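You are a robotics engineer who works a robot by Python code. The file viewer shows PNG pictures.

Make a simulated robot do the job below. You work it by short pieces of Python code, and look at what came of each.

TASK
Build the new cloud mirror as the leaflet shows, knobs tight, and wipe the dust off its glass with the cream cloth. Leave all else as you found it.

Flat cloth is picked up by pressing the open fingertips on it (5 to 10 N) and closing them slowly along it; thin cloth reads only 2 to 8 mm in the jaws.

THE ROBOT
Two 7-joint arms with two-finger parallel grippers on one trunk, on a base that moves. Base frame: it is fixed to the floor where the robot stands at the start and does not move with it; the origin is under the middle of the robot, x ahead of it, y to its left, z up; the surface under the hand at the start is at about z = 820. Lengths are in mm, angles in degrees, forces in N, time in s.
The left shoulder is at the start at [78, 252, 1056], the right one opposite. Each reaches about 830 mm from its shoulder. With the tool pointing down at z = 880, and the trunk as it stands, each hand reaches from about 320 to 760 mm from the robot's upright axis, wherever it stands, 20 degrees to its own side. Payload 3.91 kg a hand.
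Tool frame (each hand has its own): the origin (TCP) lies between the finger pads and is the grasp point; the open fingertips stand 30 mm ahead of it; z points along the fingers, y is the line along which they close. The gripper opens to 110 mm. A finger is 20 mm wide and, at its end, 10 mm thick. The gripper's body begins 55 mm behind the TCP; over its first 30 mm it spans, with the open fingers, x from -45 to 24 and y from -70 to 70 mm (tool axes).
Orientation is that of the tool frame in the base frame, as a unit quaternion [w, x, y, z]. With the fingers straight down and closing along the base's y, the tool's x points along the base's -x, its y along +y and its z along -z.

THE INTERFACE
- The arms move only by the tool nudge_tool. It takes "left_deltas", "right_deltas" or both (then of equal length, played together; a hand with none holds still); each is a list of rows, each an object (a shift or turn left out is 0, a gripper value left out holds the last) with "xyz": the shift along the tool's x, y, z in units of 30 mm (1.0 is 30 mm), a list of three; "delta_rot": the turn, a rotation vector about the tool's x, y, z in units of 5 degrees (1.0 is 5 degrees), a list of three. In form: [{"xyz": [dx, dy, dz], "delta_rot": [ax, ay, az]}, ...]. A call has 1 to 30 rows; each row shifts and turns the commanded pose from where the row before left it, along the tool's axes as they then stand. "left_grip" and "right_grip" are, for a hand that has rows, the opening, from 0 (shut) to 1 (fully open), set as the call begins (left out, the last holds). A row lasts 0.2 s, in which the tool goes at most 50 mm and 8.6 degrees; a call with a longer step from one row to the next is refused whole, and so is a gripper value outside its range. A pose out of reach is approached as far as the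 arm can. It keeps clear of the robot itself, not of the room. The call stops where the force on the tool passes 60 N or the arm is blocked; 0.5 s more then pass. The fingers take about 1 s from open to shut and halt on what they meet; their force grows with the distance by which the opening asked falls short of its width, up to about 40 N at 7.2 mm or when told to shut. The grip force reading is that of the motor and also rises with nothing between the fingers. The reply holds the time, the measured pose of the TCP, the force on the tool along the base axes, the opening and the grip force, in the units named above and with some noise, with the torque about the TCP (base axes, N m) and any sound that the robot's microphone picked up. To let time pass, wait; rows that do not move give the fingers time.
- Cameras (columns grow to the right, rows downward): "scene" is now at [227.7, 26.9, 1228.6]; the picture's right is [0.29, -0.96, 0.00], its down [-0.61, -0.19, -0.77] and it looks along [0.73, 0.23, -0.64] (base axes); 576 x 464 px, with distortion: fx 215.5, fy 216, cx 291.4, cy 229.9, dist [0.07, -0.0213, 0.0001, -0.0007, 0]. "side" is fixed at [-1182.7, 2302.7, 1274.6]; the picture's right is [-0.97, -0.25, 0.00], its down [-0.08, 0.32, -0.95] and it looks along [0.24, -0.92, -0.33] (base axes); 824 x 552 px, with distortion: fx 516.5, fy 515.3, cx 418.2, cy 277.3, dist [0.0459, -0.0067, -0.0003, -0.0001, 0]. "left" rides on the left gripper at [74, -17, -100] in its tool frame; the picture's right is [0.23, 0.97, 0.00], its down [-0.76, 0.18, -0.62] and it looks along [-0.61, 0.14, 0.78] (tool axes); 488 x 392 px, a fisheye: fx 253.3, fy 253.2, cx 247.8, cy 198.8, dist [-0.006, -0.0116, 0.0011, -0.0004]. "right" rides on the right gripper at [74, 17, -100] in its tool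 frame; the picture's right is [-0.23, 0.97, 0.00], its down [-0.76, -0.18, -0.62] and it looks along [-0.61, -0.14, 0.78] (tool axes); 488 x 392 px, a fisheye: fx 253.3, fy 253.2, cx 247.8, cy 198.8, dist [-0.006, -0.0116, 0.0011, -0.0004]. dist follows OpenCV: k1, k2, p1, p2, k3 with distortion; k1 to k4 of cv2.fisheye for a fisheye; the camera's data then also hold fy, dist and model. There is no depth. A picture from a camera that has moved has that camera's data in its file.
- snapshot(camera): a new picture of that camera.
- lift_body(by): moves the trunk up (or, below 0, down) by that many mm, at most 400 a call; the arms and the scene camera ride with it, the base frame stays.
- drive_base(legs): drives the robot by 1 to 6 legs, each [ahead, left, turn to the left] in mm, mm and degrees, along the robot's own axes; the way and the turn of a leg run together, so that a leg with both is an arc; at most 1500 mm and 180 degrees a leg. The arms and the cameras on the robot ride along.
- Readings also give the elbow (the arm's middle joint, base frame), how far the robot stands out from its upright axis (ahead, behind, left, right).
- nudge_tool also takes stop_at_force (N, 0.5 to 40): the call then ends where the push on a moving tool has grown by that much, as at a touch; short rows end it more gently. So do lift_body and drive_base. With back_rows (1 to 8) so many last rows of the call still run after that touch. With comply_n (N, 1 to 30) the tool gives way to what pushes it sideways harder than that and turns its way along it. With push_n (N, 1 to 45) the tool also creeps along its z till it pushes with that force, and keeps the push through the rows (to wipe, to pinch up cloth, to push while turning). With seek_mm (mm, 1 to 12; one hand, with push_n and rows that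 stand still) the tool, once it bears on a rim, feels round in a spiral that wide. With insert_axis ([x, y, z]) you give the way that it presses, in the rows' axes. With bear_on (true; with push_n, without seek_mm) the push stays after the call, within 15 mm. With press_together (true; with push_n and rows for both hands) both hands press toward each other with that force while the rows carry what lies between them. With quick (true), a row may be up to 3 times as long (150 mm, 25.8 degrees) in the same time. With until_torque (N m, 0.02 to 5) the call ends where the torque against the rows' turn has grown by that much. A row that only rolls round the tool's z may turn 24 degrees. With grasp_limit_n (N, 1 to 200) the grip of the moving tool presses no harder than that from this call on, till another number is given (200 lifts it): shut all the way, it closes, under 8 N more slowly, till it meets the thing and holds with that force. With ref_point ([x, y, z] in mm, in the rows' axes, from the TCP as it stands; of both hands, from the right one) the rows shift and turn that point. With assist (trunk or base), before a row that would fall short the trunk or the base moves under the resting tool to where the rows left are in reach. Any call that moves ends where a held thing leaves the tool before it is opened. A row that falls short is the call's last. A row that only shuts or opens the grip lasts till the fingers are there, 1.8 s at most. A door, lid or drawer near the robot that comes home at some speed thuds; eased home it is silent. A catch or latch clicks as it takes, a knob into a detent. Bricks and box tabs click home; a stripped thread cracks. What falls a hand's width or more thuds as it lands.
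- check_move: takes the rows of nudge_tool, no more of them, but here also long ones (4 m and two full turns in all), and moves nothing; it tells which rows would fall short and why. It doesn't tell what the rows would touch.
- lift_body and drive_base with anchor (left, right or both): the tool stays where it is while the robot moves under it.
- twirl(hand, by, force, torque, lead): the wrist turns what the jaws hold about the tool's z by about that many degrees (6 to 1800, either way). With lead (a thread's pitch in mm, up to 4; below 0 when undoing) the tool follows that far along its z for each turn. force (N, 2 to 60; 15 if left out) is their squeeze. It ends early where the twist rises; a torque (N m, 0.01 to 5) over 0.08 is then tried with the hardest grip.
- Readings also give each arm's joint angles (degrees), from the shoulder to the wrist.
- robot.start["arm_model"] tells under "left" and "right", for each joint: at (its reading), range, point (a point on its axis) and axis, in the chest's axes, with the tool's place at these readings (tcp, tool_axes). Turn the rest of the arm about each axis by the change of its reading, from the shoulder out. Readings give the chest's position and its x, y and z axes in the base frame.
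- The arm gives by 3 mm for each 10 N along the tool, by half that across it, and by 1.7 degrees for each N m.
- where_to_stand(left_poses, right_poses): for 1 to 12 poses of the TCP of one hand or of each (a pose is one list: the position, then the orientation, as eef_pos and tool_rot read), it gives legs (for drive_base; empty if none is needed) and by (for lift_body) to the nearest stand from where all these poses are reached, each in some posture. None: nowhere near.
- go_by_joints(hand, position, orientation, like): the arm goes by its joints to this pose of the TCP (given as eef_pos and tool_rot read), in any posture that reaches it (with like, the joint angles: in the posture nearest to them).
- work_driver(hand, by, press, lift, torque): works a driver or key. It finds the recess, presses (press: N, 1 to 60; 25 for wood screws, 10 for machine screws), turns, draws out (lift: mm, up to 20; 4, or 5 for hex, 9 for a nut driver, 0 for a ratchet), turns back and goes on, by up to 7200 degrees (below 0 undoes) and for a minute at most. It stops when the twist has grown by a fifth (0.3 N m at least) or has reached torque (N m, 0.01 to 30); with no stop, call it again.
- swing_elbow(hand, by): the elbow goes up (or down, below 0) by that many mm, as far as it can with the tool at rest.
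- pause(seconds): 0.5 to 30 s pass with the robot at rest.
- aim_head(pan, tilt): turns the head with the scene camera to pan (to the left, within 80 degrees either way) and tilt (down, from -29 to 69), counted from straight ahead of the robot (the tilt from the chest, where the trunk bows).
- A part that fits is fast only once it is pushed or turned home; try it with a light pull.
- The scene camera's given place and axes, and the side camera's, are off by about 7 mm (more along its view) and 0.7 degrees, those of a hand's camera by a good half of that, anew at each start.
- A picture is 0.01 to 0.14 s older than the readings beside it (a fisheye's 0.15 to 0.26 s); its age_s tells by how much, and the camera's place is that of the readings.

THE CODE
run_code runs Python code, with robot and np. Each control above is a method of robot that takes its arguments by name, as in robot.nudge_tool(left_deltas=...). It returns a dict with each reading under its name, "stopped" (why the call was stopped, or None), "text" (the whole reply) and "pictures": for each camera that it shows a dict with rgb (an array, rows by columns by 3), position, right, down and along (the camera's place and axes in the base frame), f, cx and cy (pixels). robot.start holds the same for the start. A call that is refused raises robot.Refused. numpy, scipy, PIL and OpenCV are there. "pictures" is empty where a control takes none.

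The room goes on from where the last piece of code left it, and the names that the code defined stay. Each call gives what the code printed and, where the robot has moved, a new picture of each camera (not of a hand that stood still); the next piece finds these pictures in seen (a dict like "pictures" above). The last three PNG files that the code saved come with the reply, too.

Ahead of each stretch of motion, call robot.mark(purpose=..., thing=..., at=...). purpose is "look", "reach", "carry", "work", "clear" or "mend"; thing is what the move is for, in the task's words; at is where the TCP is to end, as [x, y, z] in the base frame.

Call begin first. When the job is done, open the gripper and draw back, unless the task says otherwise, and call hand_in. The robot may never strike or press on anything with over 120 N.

Request:
begin()

```text
The code runs in /workdir/runs/start0.
time: 0.0
left_eef_pos: [379.2, 319.6, 1108.5]
left_tool_rot: [0.0, -0.001, 1.0, 0.0]
left_force: [-0.2, 0.1, -0.2]
left_torque: [0.01, -0.03, 0.04]
left_opening: 110.0
left_grasp_force: 0.0
left_joint angles: [15.1, 122.1, 47.7, 115.5, -50.7, 97.9, -133.3]
left_elbow: [153.9, 520.3, 1240.1]
right_eef_pos: [479.8, -17.7, 1155.0]
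right_tool_rot: [0.001, 0.0, 1.0, 0.0]
right_force: [0.2, 0.1, 0.4]
right_torque: [-0.04, -0.01, -0.01]
right_opening: 110.1
right_grasp_force: 0.1
right_joint angles: [147.7, 8.3, -73.2, 73.7, -69.9, 115.2, -106.3]
right_elbow: [370.7, -269.9, 1203.9]
trunk travel left (down, up): [-319.0, 196.0]
robot x, y, heading: [1.9, 2.5, 0.1]
stands out: [526.0, 313.0, 601.0, 345.0]
chest position: [60.9, 1.0, 1066.5]
chest axes: [[0.8423, 0.0, -0.5389], [0.0, 1.0, 0.0], [0.5389, 0.0, 0.8423]]
head pan, tilt: [17.1, 39.9]
at 0 s; pictures: scene, right, left, side
```

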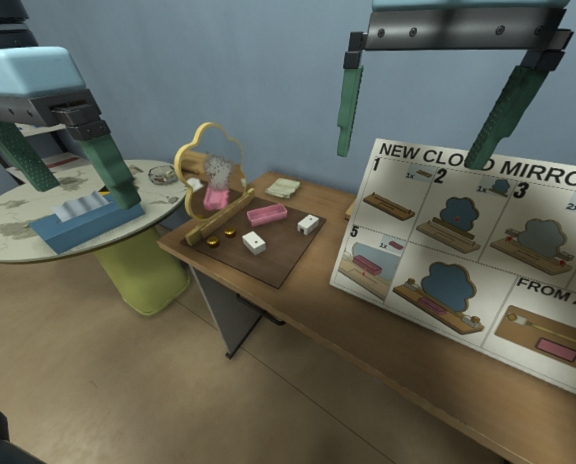

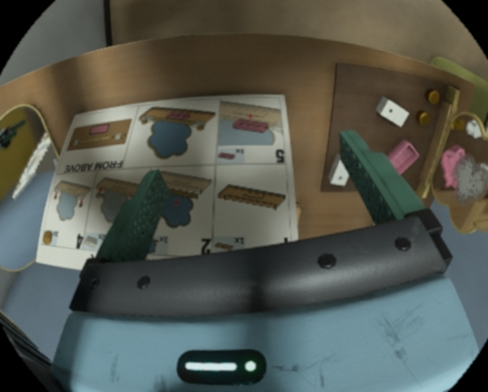

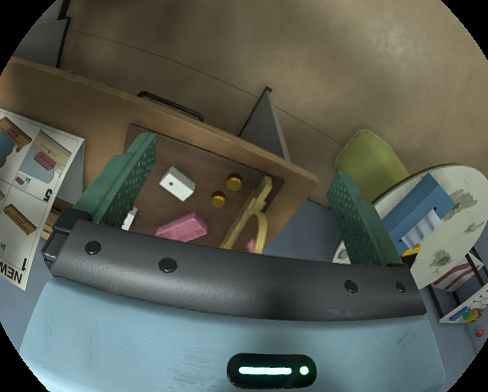

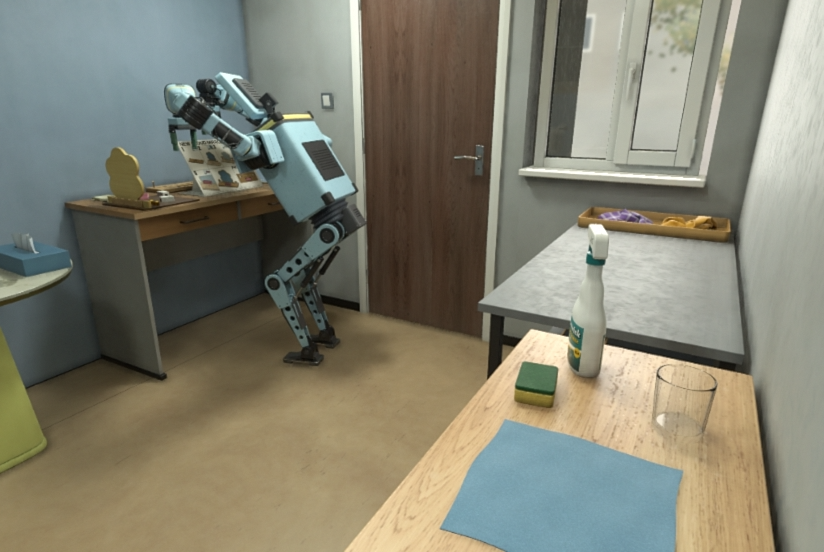

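```python
from PIL import Image
import cv2, os
print(robot.start.keys())
P=robot.start['pictures']
for k,v in P.items():
    print(k,{a:(b if a!='rgb' else b.shape) for a,b in v.items()})
def save(img,name,box=None,s=3,rot=0):
    im=Image.fromarray(img)
    if box: im=im.crop(box)
    im=im.resize((int(im.width*s),int(im.height*s)),Image.LANCZOS)
    if rot: im=im.rotate(rot,expand=True)
    im.save(name)
save(P['scene']['rgb'],'a.png',(150,100,370,300),5)
save(P['scene']['rgb'],'b.png',(320,130,576,400),4)
save(P['right']['rgb'],'c.png',(20,70,320,280),4,180)
print(robot.start['arm_model'])
print(os.getcwd())
```

```text
dict_keys(['stopped', 'text', 'time', 'left_eef_pos', 'left_tool_rot', 'left_force', 'left_torque', 'left_opening', 'left_grasp_force', 'left_joint angles', 'left_elbow', 'right_eef_pos', 'right_tool_rot', 'right_force', 'right_torque', 'right_opening', 'right_grasp_force', 'right_joint angles', 'right_elbow', 'trunk travel left (down, up)', 'robot x, y, heading', 'stands out', 'chest position', 'chest axes', 'head pan, tilt', 'pictures', 'arm_model'])
scene {'position': array([ 227.7,   26.9, 1228.6]), 'right': array([ 0.2947, -0.9556,  0.    ]), 'down': array([-0.6128, -0.189 , -0.7673]), 'along': array([ 0.7332,  0.2261, -0.6413]), 'f': 215.5, 'cx': 291.4, 'cy': 229.9, 'fy': 216.0, 'dist': array([ 0.07  , -0.0213,  0.0001, -0.0007,  0.    ]), 'model': 'radial', 'age_s': 0.028, 'rgb': (464, 576, 3)}
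right {'position': array([ 4.0640e+02, -7.0000e-01,  1.2558e+03]), 'right': array([2.278e-01, 9.737e-01, 7.000e-04]), 'down': array([ 0.7612, -0.1786,  0.6234]), 'along': array([ 0.6072, -0.1415, -0.7819]), 'f': 253.3, 'cx': 247.8, 'cy': 198.8, 'fy': 253.2, 'dist': array([-0.006 , -0.0116,  0.0011, -0.0004]), 'model': 'fisheye', 'age_s': 0.229, 'rgb': (392, 488, 3)}
left {'position': array([ 306. ,  303.1, 1208.1]), 'right': array([-2.285e-01,  9.736e-01,  7.000e-04]), 'down': array([0.7614, 0.1782, 0.6232]), 'along': array([ 0.6066,  0.1429, -0.782 ]), 'f': 253.3, 'cx': 247.8, 'cy': 198.8, 'fy': 253.2, 'dist': array([-0.006 , -0.0116,  0.0011, -0.0004]), 'model': 'fisheye', 'age_s': 0.244, 'rgb': (392, 488, 3)}
side {'position': array([-1182.7,  2302.7,  1274.6]), 'right': array([-0.9681, -0.2505,  0.    ]), 'down': array([-0.0815,  0.3151, -0.9455]), 'along': array([ 0.2368, -0.9154, -0.3255]), 'f': 516.5, 'cx': 418.2, 'cy': 277.3, 'fy': 515.3, 'dist': array([ 0.0459, -0.0067, -0.0003, -0.0001,  0.    ]), 'model': 'radial', 'age_s': 0.024, 'rgb': (552, 824, 3)}
{'left': {'at': [15.11, 122.09, 47.69, 115.52, -50.72, 97.94, -133.34], 'range': [[-66.0, 170.0], [-23.0, 147.0], [-147.0, 147.0], [2.0, 144.0], [-164.0, 164.0], [-115.0, 115.0], [-172.0, 172.0]], 'point': [[20.0, 182.0, 0.0], [20.0, 252.0, 0.0], [6.2, 336.6, 51.2], [-11.5, 522.2, 194.1], [40.1, 469.3, 265.6], [144.3, 319.0, 366.5], [173.9, 319.0, 320.2]], 'axis': [[0.0, -1.0, 0.0], [0.9654, 0.0, 0.2607], [0.1385, -0.8472, -0.5129], [0.8626, 0.3576, -0.3578], [-0.4988, 0.7195, -0.4832], [0.6117, 0.6872, 0.3919], [-0.5393, -0.0002, 0.8421]], 'slides': [False, False, False, False, False, False, False], 'tcp': [246.7, 319.0, 206.5], 'tool_axes': [[-0.8421, -0.0013, -0.5393], [-0.0012, 1.0, -0.0005], [0.5393, 0.0002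, -0.8421]]}, 'right': {'at': [147.68, 8.27, -73.16, 73.74, -69.85, 115.16, -106.25], 'range': [[-66.0, 170.0], [-23.0, 147.0], [-147.0, 147.0], [2.0, 144.0], [-164.0, 164.0], [-115.0, 115.0], [-172.0, 172.0]], 'point': [[20.0, -182.0, 0.0], [20.0, -252.0, 0.0], [72.8, -266.4, 83.5], [190.9, -271.5, 286.5], [206.0, -198.2, 356.9], [202.6, -16.6, 460.2], [232.3, -16.6, 413.9]], 'axis': [[0.0, -1.0, 0.0], [0.8451, 0.0, -0.5346], [0.5291, -0.1439, 0.8363], [-0.8311, -0.2867, 0.4765], [-0.0163, 0.869, 0.4946], [-0.8081, 0.2799, -0.5183], [0.5399, -0.0001, -0.8418]], 'slides': [False, False, False, False, False, False, False], 'tcp': [305.2, -16.6, 300.3], 'tool_axes': [[-0.8418, 0.0, -0.5399], [0.0, 1.0, -0.0001], [0.5399, -0.0001, -0.8418]]}}
/workdir/runs/start0
at 0 s; pictures: a.png, b.png, c.png
```

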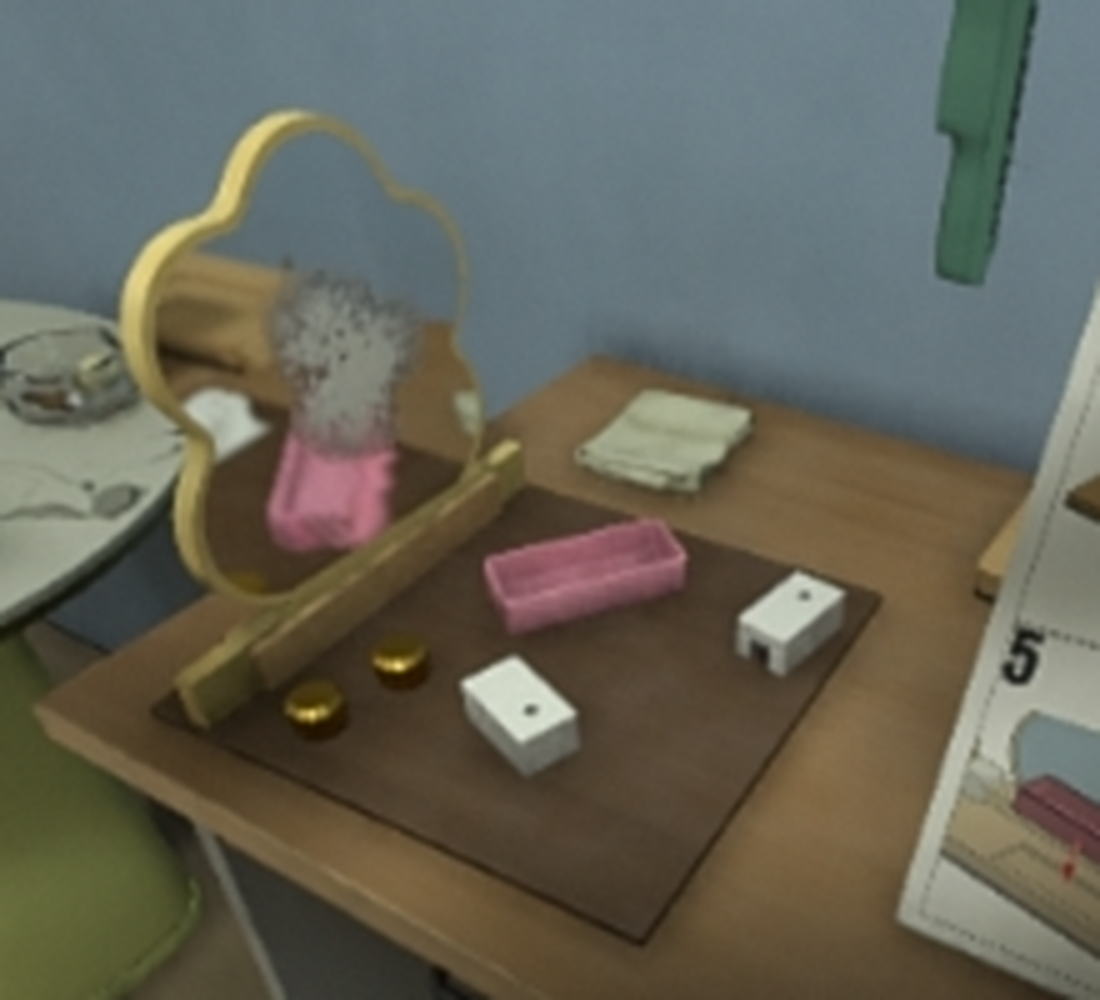

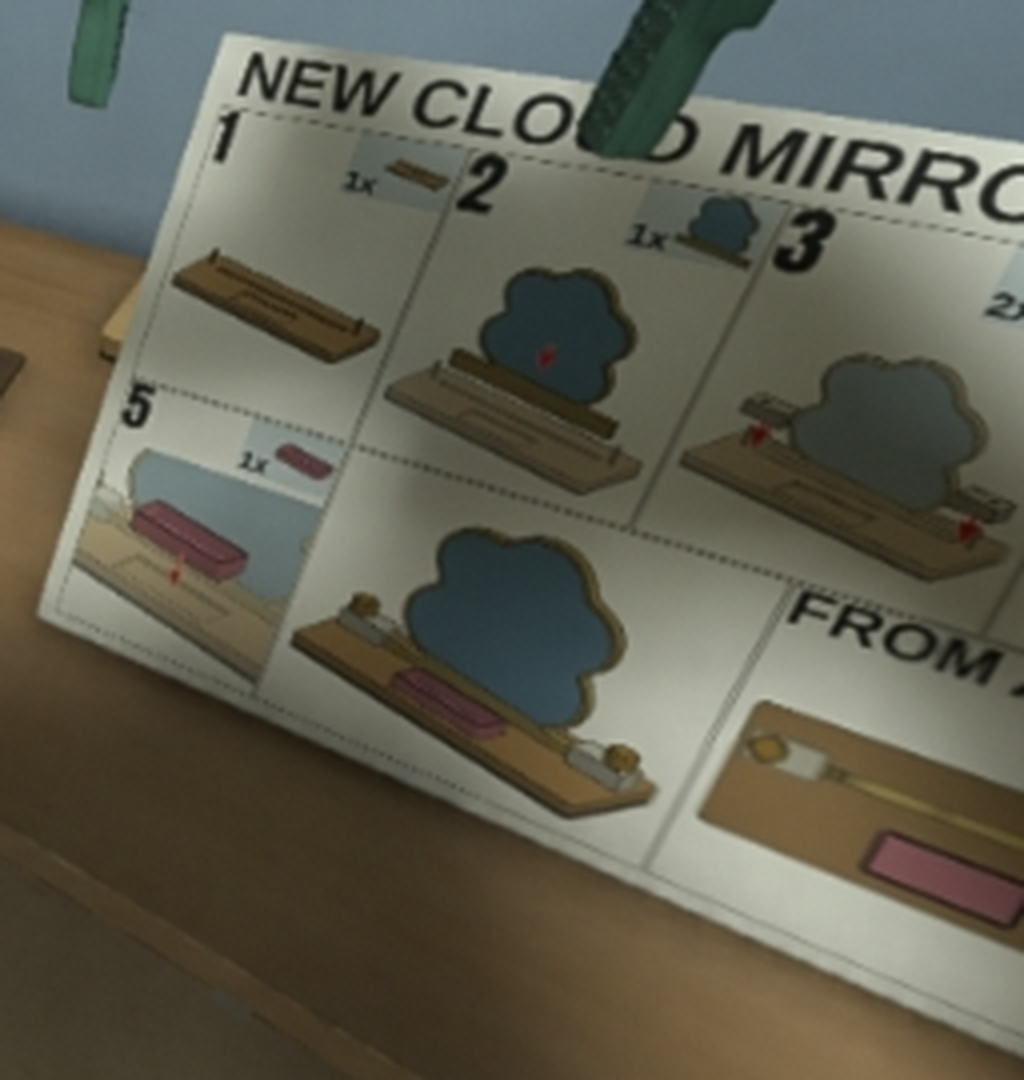

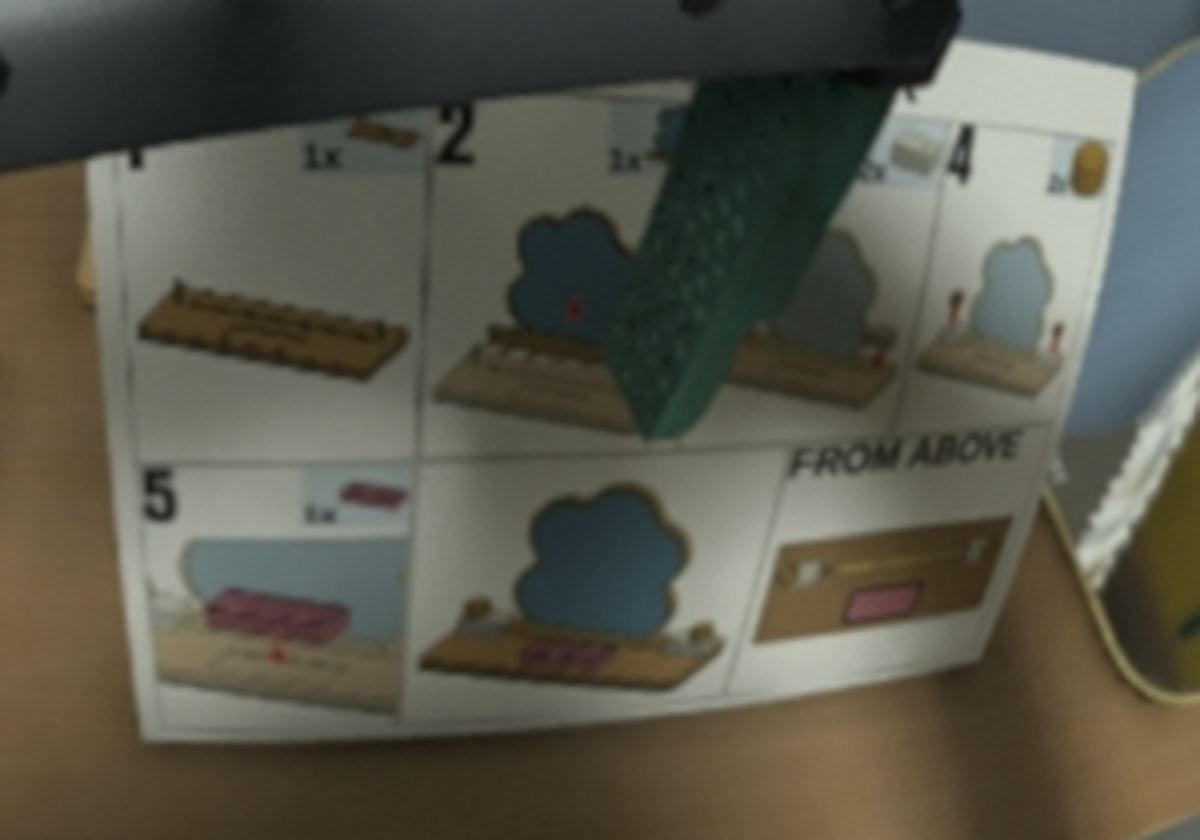

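```python
save(P['side']['rgb'],'a.png',(50,60,330,260),4.5)
save(P['left']['rgb'],'b.png',(0,60,330,300),4,180)
save(P['right']['rgb'],'c.png',(270,40,488,260),5,180)
```

```text
at 0 s; pictures: a.png, b.png, c.png
```

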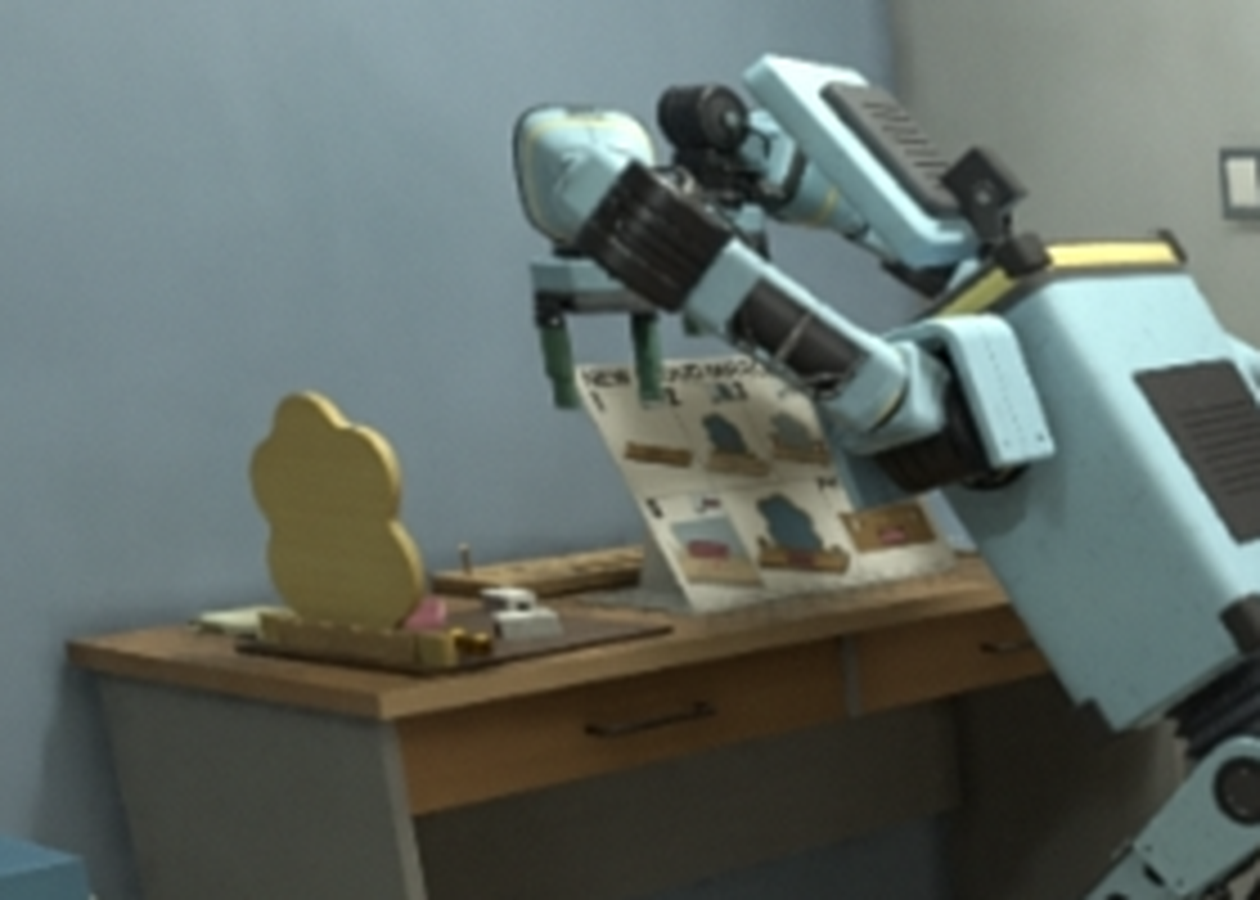

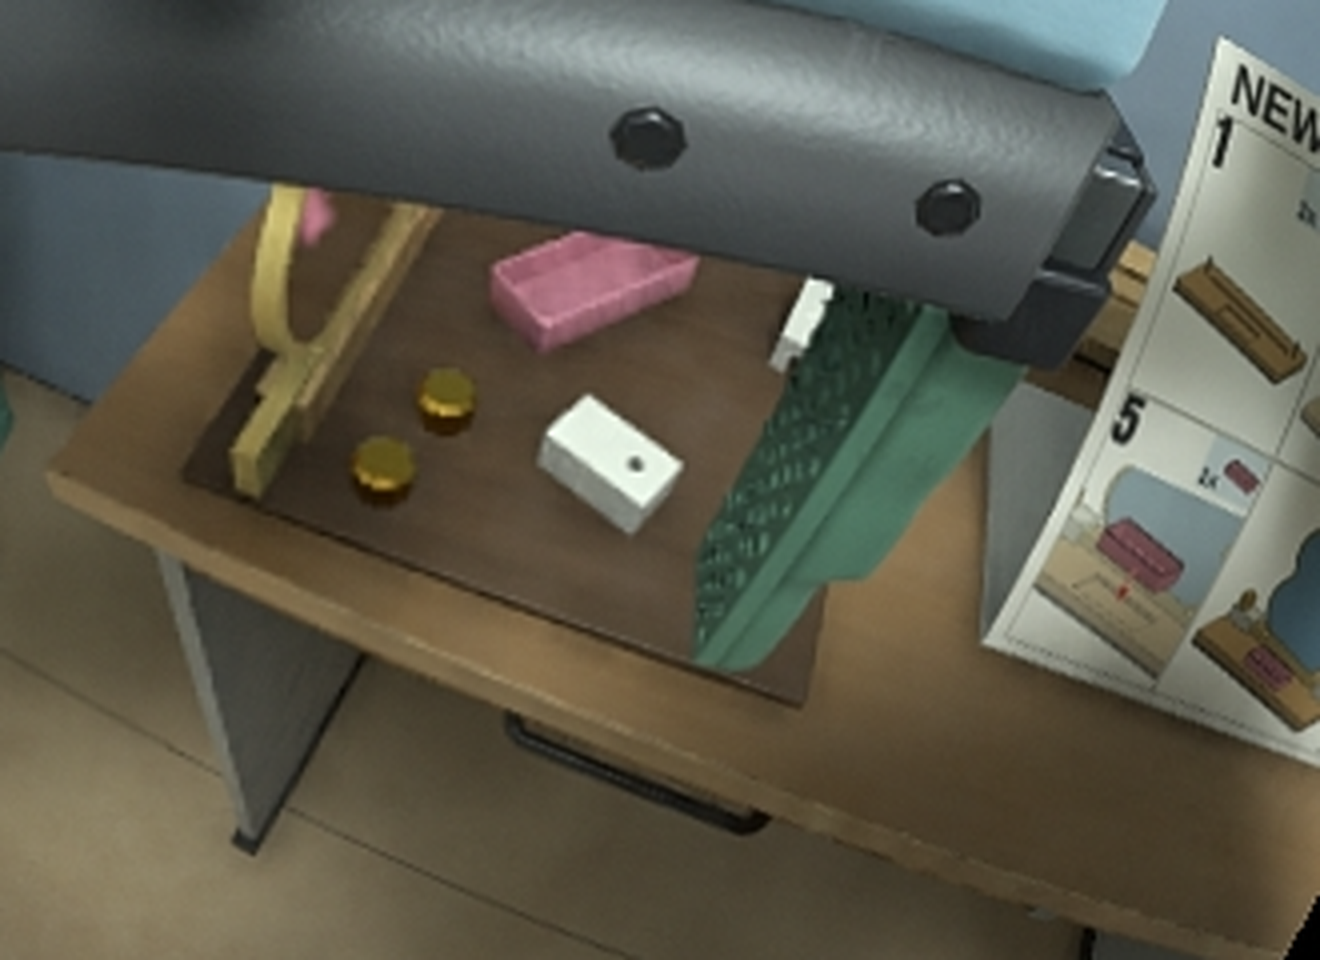

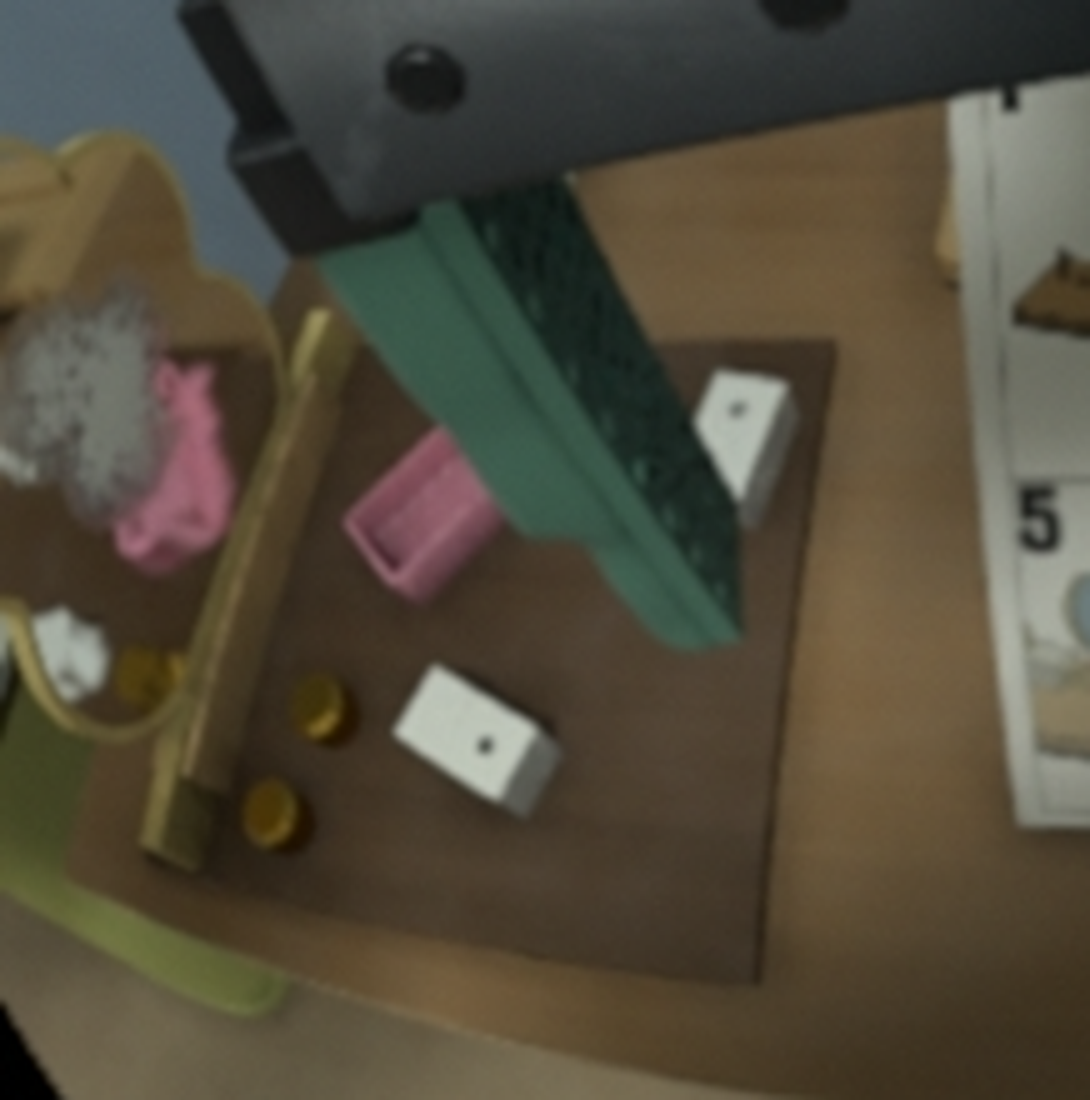

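```python
from scipy.spatial.transform import Rotation as R
from scipy.optimize import least_squares
np.set_printoptions(precision=1,suppress=True,linewidth=150)
def Kof(c): return np.array([[c['f'],0,c['cx']],[0,c['fy'],c['cy']],[0,0,1.]])
def Rc(c): return np.array([c['right'],c['down'],c['along']])
def ray(c,uv):
    p=np.array(uv,float).reshape(-1,1,2)
    if c['model']=='fisheye': n=cv2.fisheye.undistortPoints(p,Kof(c),np.array(c['dist'],float).reshape(4,1))
    else: n=cv2.undistortPointsIter(p,Kof(c),np.array(c['dist'],float),None,None,(3,100,1e-9))
    n=n.reshape(-1,2); d=np.c_[n,np.ones(len(n))]@Rc(c)
    d/=np.linalg.norm(d,axis=1)[:,None]
    return d if np.ndim(uv)>1 else d[0]
def proj(c,X):
    X=np.array(X,float); one=X.ndim==1
    q=(X.reshape(-1,3)-c['position'])@Rc(c).T
    k=c['dist']
    if c['model']=='fisheye':
        r=np.hypot(q[:,0],q[:,1])+1e-9; th=np.arctan2(r,q[:,2]); td=th*(1+k[0]*th**2+k[1]*th**4+k[2]*th**6+k[3]*th**8)
        x=q[:,0]/r*td; y=q[:,1]/r*td
    else:
        a=q[:,0]/q[:,2]; b=q[:,1]/q[:,2]; r2=a*a+b*b; f=1+k[0]*r2+k[1]*r2*r2+k[4]*r2**3
        x=a*f+2*k[2]*a*b+k[3]*(r2+2*a*a); y=b*f+k[2]*(r2+2*b*b)+2*k[3]*a*b
    o=np.c_[x*c['f']+c['cx'],y*c['fy']+c['cy']]
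    return o[0] if one else o
def onz(c,uv,z):
    d=ray(c,uv); t=(z-c['position'][2])/d[...,2]
    return c['position']+d*np.expand_dims(t,-1)
def tri(*obs):
    A=np.zeros((3,3));b=np.zeros(3);L=[]
    for c,uv in obs:
        d=ray(c,uv);M=np.eye(3)-np.outer(d,d);A+=M;b+=M@c['position'];L.append((M,c['position']))
    X=np.linalg.solve(A,b)
    return X,[round(float(np.linalg.norm(M@(X-p))),1) for M,p in L]
def cp(box,s,x,y,rot=0):
    if rot==180:
        x=(box[2]-box[0])*s-x; y=(box[3]-box[1])*s-y
    return (box[0]+x/s-0.5,box[1]+y/s-0.5)
def rect(c,O,U,V,w,h,s=3):
    uu,vv=np.meshgrid((np.arange(int(w*s))+.5)/s,(np.arange(int(h*s))+.5)/s)
    X=np.array(O,float)+uu[...,None]*np.array(U,float)+vv[...,None]*np.array(V,float)
    m=proj(c,X.reshape(-1,3)).reshape(X.shape[0],X.shape[1],2).astype(np.float32)
    return cv2.remap(c['rgb'],m[...,0],m[...,1],cv2.INTER_CUBIC)
def top(c,x0,x1,y0,y1,z,s=3,name='t.png',grid=50):
    im=rect(c,[x1,y1,z],[0,-1,0],[-1,0,0],y1-y0,x1-x0,s).copy()
    if grid:
        ov=im.copy()
        for x in np.arange(np.ceil(x0/grid)*grid,x1,grid):
            cv2.line(ov,(0,int((x1-x)*s)),(im.shape[1],int((x1-x)*s)),(0,255,255),1); cv2.putText(im,str(int(x)),(2,int((x1-x)*s)-2),0,.5,(255,255,0),1); cv2.putText(ov,str(int(x)),(2,int((x1-x)*s)-2),0,.5,(255,255,0),1)
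        for y in np.arange(np.ceil(y0/grid)*grid,y1,grid):
            cv2.line(ov,(int((y1-y)*s),0),(int((y1-y)*s),im.shape[0]),(0,255,255),1); cv2.putText(im,str(int(y)),(int((y1-y)*s)+2,14),0,.5,(255,255,0),1); cv2.putText(ov,str(int(y)),(int((y1-y)*s)+2,14),0,.5,(255,255,0),1)
        im=cv2.addWeighted(im,.75,ov,.25,0)
    Image.fromarray(im).save(name); return im
S0,L0,R0,D0=P['scene'],P['left'],P['right'],P['side']
sa=lambda x,y:(S0,cp((150,100,370,300),5,x,y))
sb=lambda x,y:(S0,cp((320,130,576,400),4,x,y))
la=lambda x,y:(L0,cp((0,60,330,300),4,x,y,180))
ra=lambda x,y:(R0,cp((270,40,488,260),5,x,y,180))
rb=lambda x,y:(R0,cp((20,70,320,280),4,x,y,180))
da=lambda x,y:(D0,cp((50,60,330,260),4.5,x,y))
print('hole A',tri(sa(531,710),la(636,464),ra(485,746)))
print('hole B',tri(sa(804,596),ra(738,410)))
print('mat fr',tri(sa(641,942),la(803,706),ra(757,983)))
print('mat fl',tri(sa(152,710),la(183,476)))
print('mat br',tri(sa(881,597),ra(836,340)))
print('desk fl',tri(sa(36,706),la(48,472),da(383,697)))
print('desk bl',tri(sa(597,354),da(67,643)))
print('knob1',tri(sa(315,696),la(383,458),ra(270,810)))
print('knob2',tri(sa(400,652),la(447,388),ra(316,704)))
print('leaf bl',tri(sb(38,617),la(983,643),rb(142,742),da(692,612)))
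print('leaf tl',tri(sb(226,33),la(1222,38),da(576,367)))
print('leaf br',tri(rb(980,660),da(955,565)))
print('bar near top',tri(sa(186,688),la(245,455),ra(152,850)))
print('bar far top',tri(sa(511,442),ra(320,312),da(262,615)))
print('mirror top',tri(sa(295,115),da(305,392)))
print('base corner',tri(sb(101,335),rb(78,278),da(467,580)))
top(S0,250,900,-250,650,820,1.4,'a.png')
```

```text
hole A (array([578.3, 227. , 856.5]), [4.1, 1.8, 3.4])
hole B (array([694. , 114.4, 873. ]), [2.4, 2.4])
mat fr (array([488.3, 136.8, 825.8]), [2.6, 0.6, 2.5])
mat fl (array([535.4, 421.1, 845.3]), [1.8, 1.8])
mat br (array([738.5,  77.9, 848.7]), [1.9, 1.9])
desk fl (array([533.3, 495.5, 816.8]), [11.9, 3.7, 14.4])
desk bl (array([1018.9,  369. ,  821.1]), [14.6, 14.6])
knob1 (array([560.6, 337.3, 851.1]), [5.5, 1.6, 5.0])
knob2 (array([606.2, 316.2, 850. ]), [4.5, 1.2, 4.3])
leaf bl (array([535.1,  32.3, 814.1]), [6.4, 3.5, 3.6, 8.8])
leaf tl (array([ 667.4,    1.5, 1085.1]), [15.2, 8.8, 20.2])
leaf br (array([ 447.1, -392.1,  803.1]), [2.9, 2.9])
bar near top (array([539.6, 393.5, 862.5]), [3.7, 0.6, 3.5])
bar far top (array([804.2, 341.3, 857.1]), [14.1, 2.8, 16.2])
mirror top (array([ 677.2,  358.3, 1082.8]), [14.1, 14.1])
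base corner (array([808. ,  31.9, 828.6]), [3.5, 8.3, 6.1])
at 0 s; pictures: a.png
```

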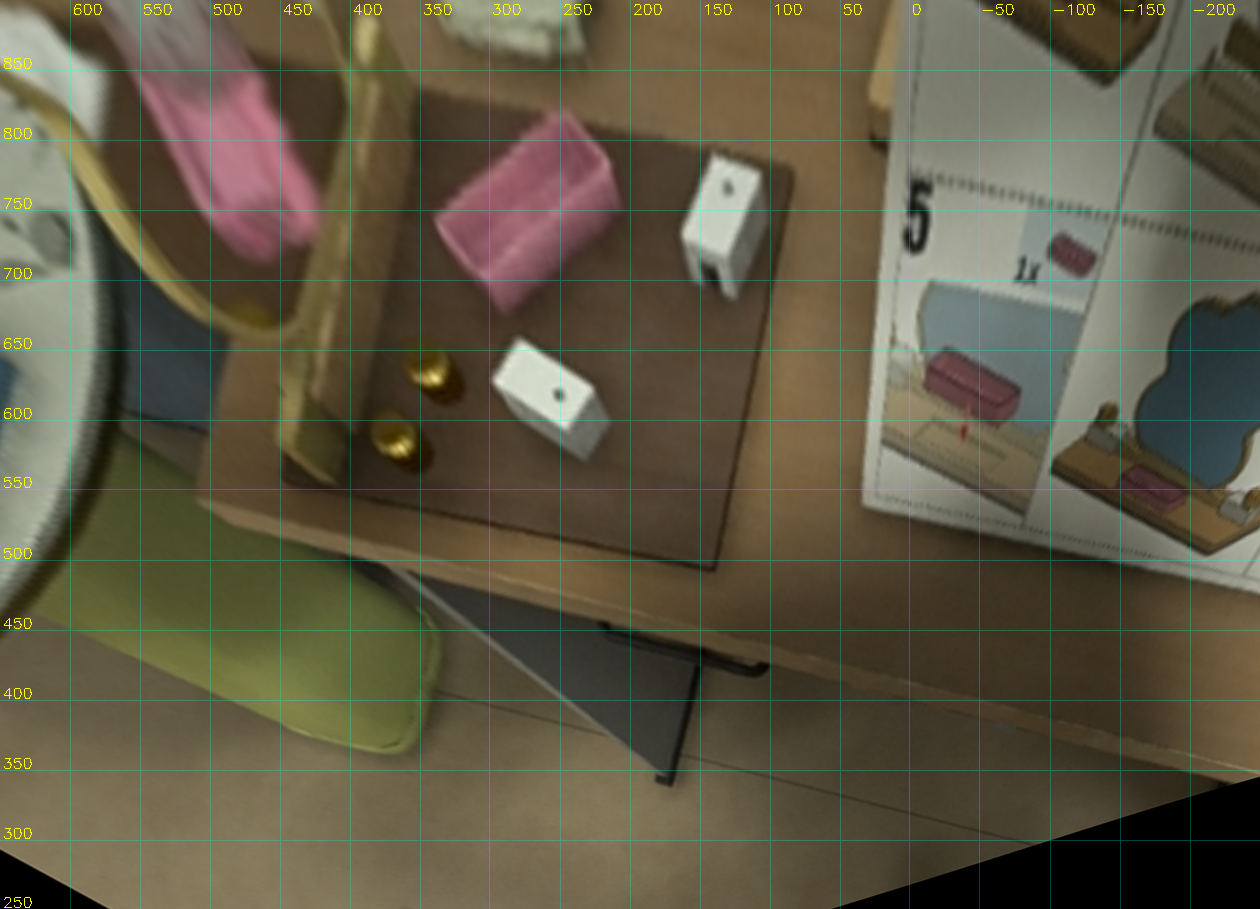

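```python
def snap(cam,n=1):
    cs=[robot.snapshot(camera=cam)['pictures'][cam] for i in range(n)]
    c=dict(cs[-1]); c['rgb']=np.clip(np.mean([x['rgb'].astype(float) for x in cs],0)+.5,0,255).astype(np.uint8)
    for k in ('position','right','down','along'): c[k]=np.mean([x[k] for x in cs],0)
    return c
S0=snap('scene',6); L0=snap('left',4); R0=snap('right',4); D0=snap('side',6)
robot.mark(purpose='look',thing='leaflet',at=[479.8,-17.7,1155.0])
r=robot.aim_head(pan=-32,tilt=12)
print(r['text'])
S1=snap('scene',6)
save(S1['rgb'],'a.png',None,2.2)
```

```text
time: 1.6
left_eef_pos: [379.2, 319.6, 1108.5]
left_tool_rot: [0.0, -0.001, 1.0, 0.0]
left_force: [-0.6, 0.0, 0.0]
left_torque: [0.0, 0.0, 0.04]
left_opening: 110.0
left_grasp_force: 0.1
left_joint angles: [15.1, 122.1, 47.7, 115.5, -50.7, 97.9, -133.3]
left_elbow: [153.9, 520.3, 1240.1]
right_eef_pos: [479.8, -17.7, 1155.0]
right_tool_rot: [0.001, 0.0, 1.0, 0.0]
right_force: [0.0, 0.3, 1.0]
right_torque: [0.0, 0.03, 0.0]
right_opening: 110.1
right_grasp_force: 0.1
right_joint angles: [147.7, 8.3, -73.2, 73.7, -69.9, 115.2, -106.3]
right_elbow: [370.7, -269.9, 1203.9]
trunk travel left (down, up): [-319.0, 196.0]
robot x, y, heading: [1.9, 2.5, 0.1]
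stands out: [526.0, 313.0, 601.0, 345.0]
chest position: [60.9, 1.0, 1066.5]
chest axes: [[0.8424, 0.0, -0.5389], [0.0, 1.0, 0.0], [0.5389, 0.0, 0.8424]]
head pan, tilt: [-31.9, 12.0]
at 2 s; pictures: scene, side, a.png
```

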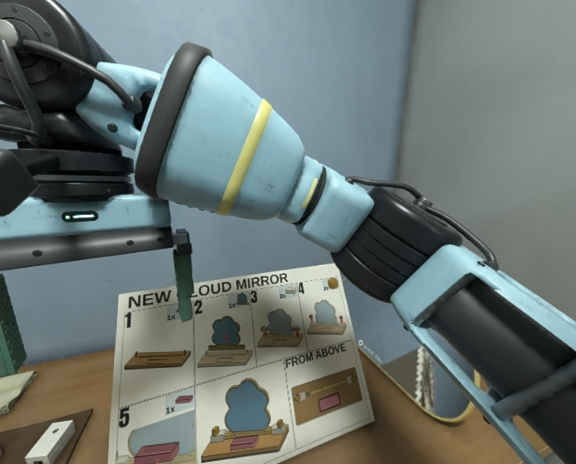

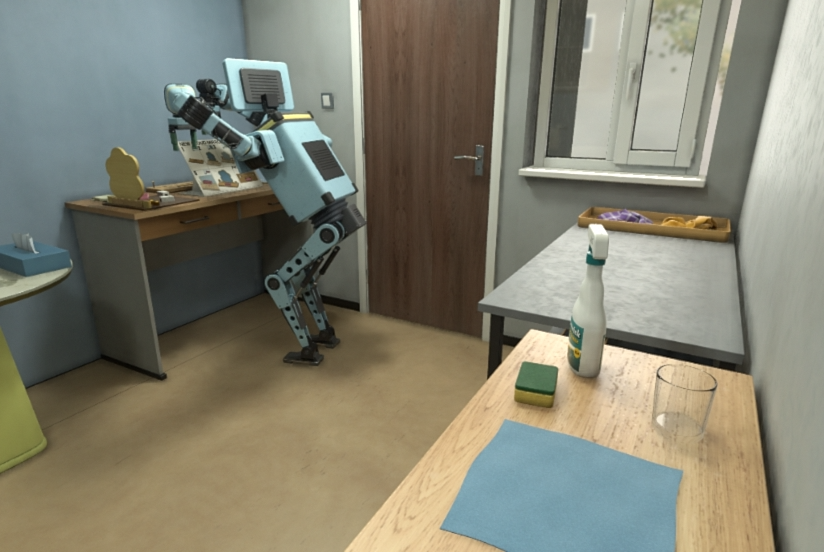

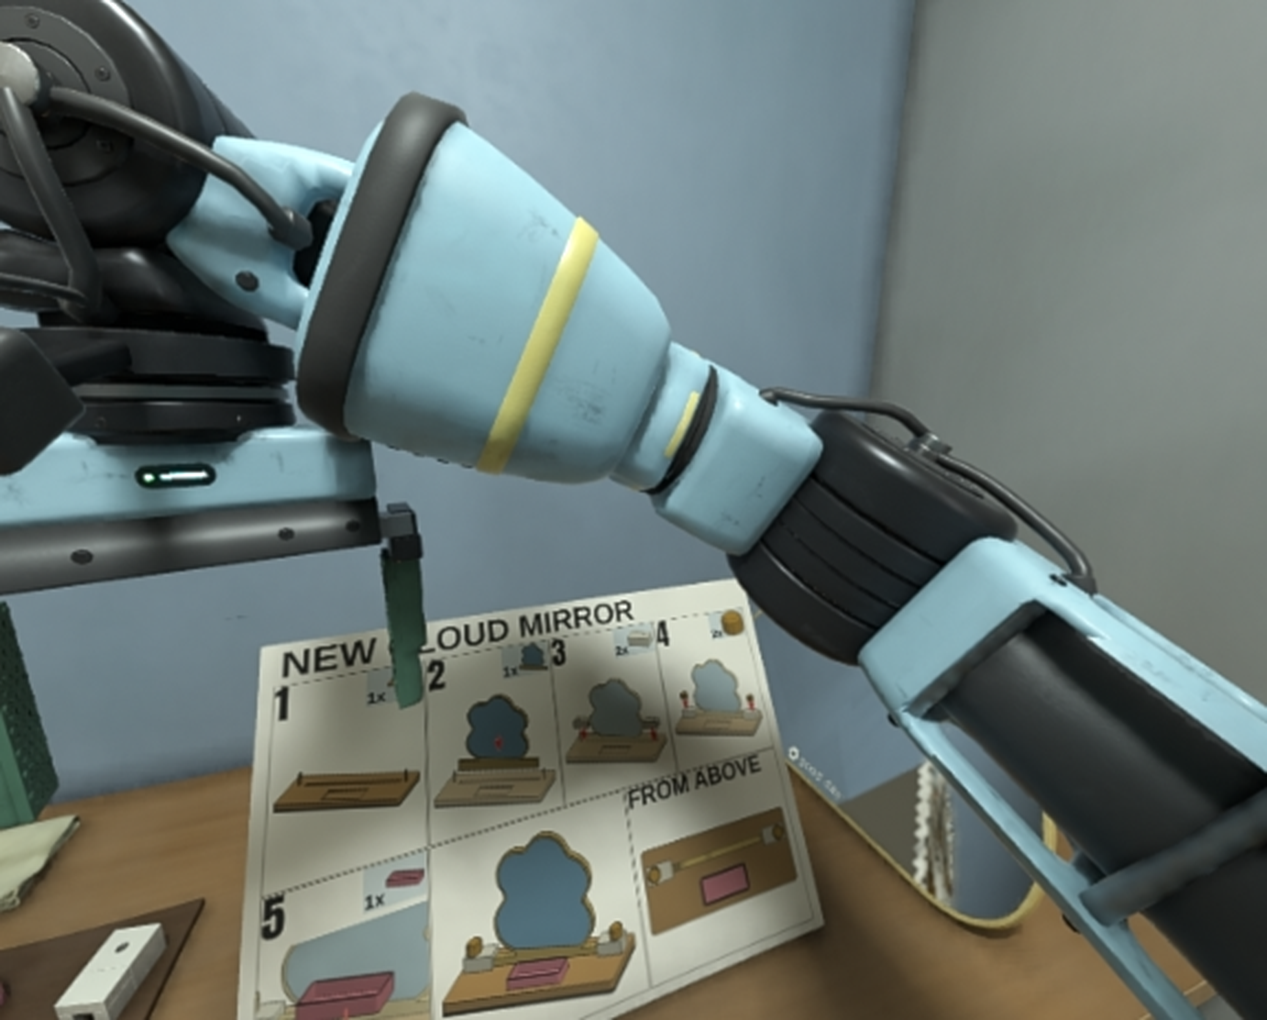

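```python
s1=lambda x,y:(S1,cp((0,0,576,464),2.2,x,y))
print(S1['position'],S1['along'])
print('tr',tri(s1(742,578),rb(1135,72)))
print('br',tri(s1(823,925),rb(980,660)), onz(*s1(823,925),820), onz(*rb(980,660),820))
print('bl',onz(*sb(38,617),820),onz(*la(983,643),820),onz(*rb(142,742),820))
print('tl',tri(s1(262,647),la(1222,38)),tri(sb(226,33),la(1222,38)))
bl=np.array([533,31,820.]); br=np.array([440,-378,820.]); tl=np.array([650,3,1090.])
U=(br-bl);w=np.linalg.norm(U);U/=w;V=bl-tl;h=np.linalg.norm(V);V/=h
print(w,h,U@V)
Image.fromarray(rect(S1,tl-10*U-10*V,U,V,w+20,h+20,3.4)).save('a.png')
Image.fromarray(rect(S0,tl-10*U-10*V,U,V,w+20,h+20,3.4)).save('b.png')
save(D0['rgb'],'c.png',(60,130,240,230),8)
```

```text
[ 226.3  -53.5 1276.4] [ 0.8 -0.5 -0.2]
tr (array([ 591.1, -410.1, 1086.5]), [3.8, 3.8])
br (array([ 443.6, -381. ,  817.7]), [0.7, 0.7]) [ 442.1 -378.6  820. ] [ 443.6 -379.9  820. ]
bl [538.5  33.5 820. ] [535.2  33.2 820. ] [531.8  35.  820. ]
tl (array([ 672.4,    9.8, 1090.6]), [3.4, 3.4]) (array([ 682.9,    1.2, 1090. ]), [6.2, 6.2])
419.4401029944562 295.5892420234539 -0.004605507915294034
at 2 s; pictures: a.png, b.png, c.png
```

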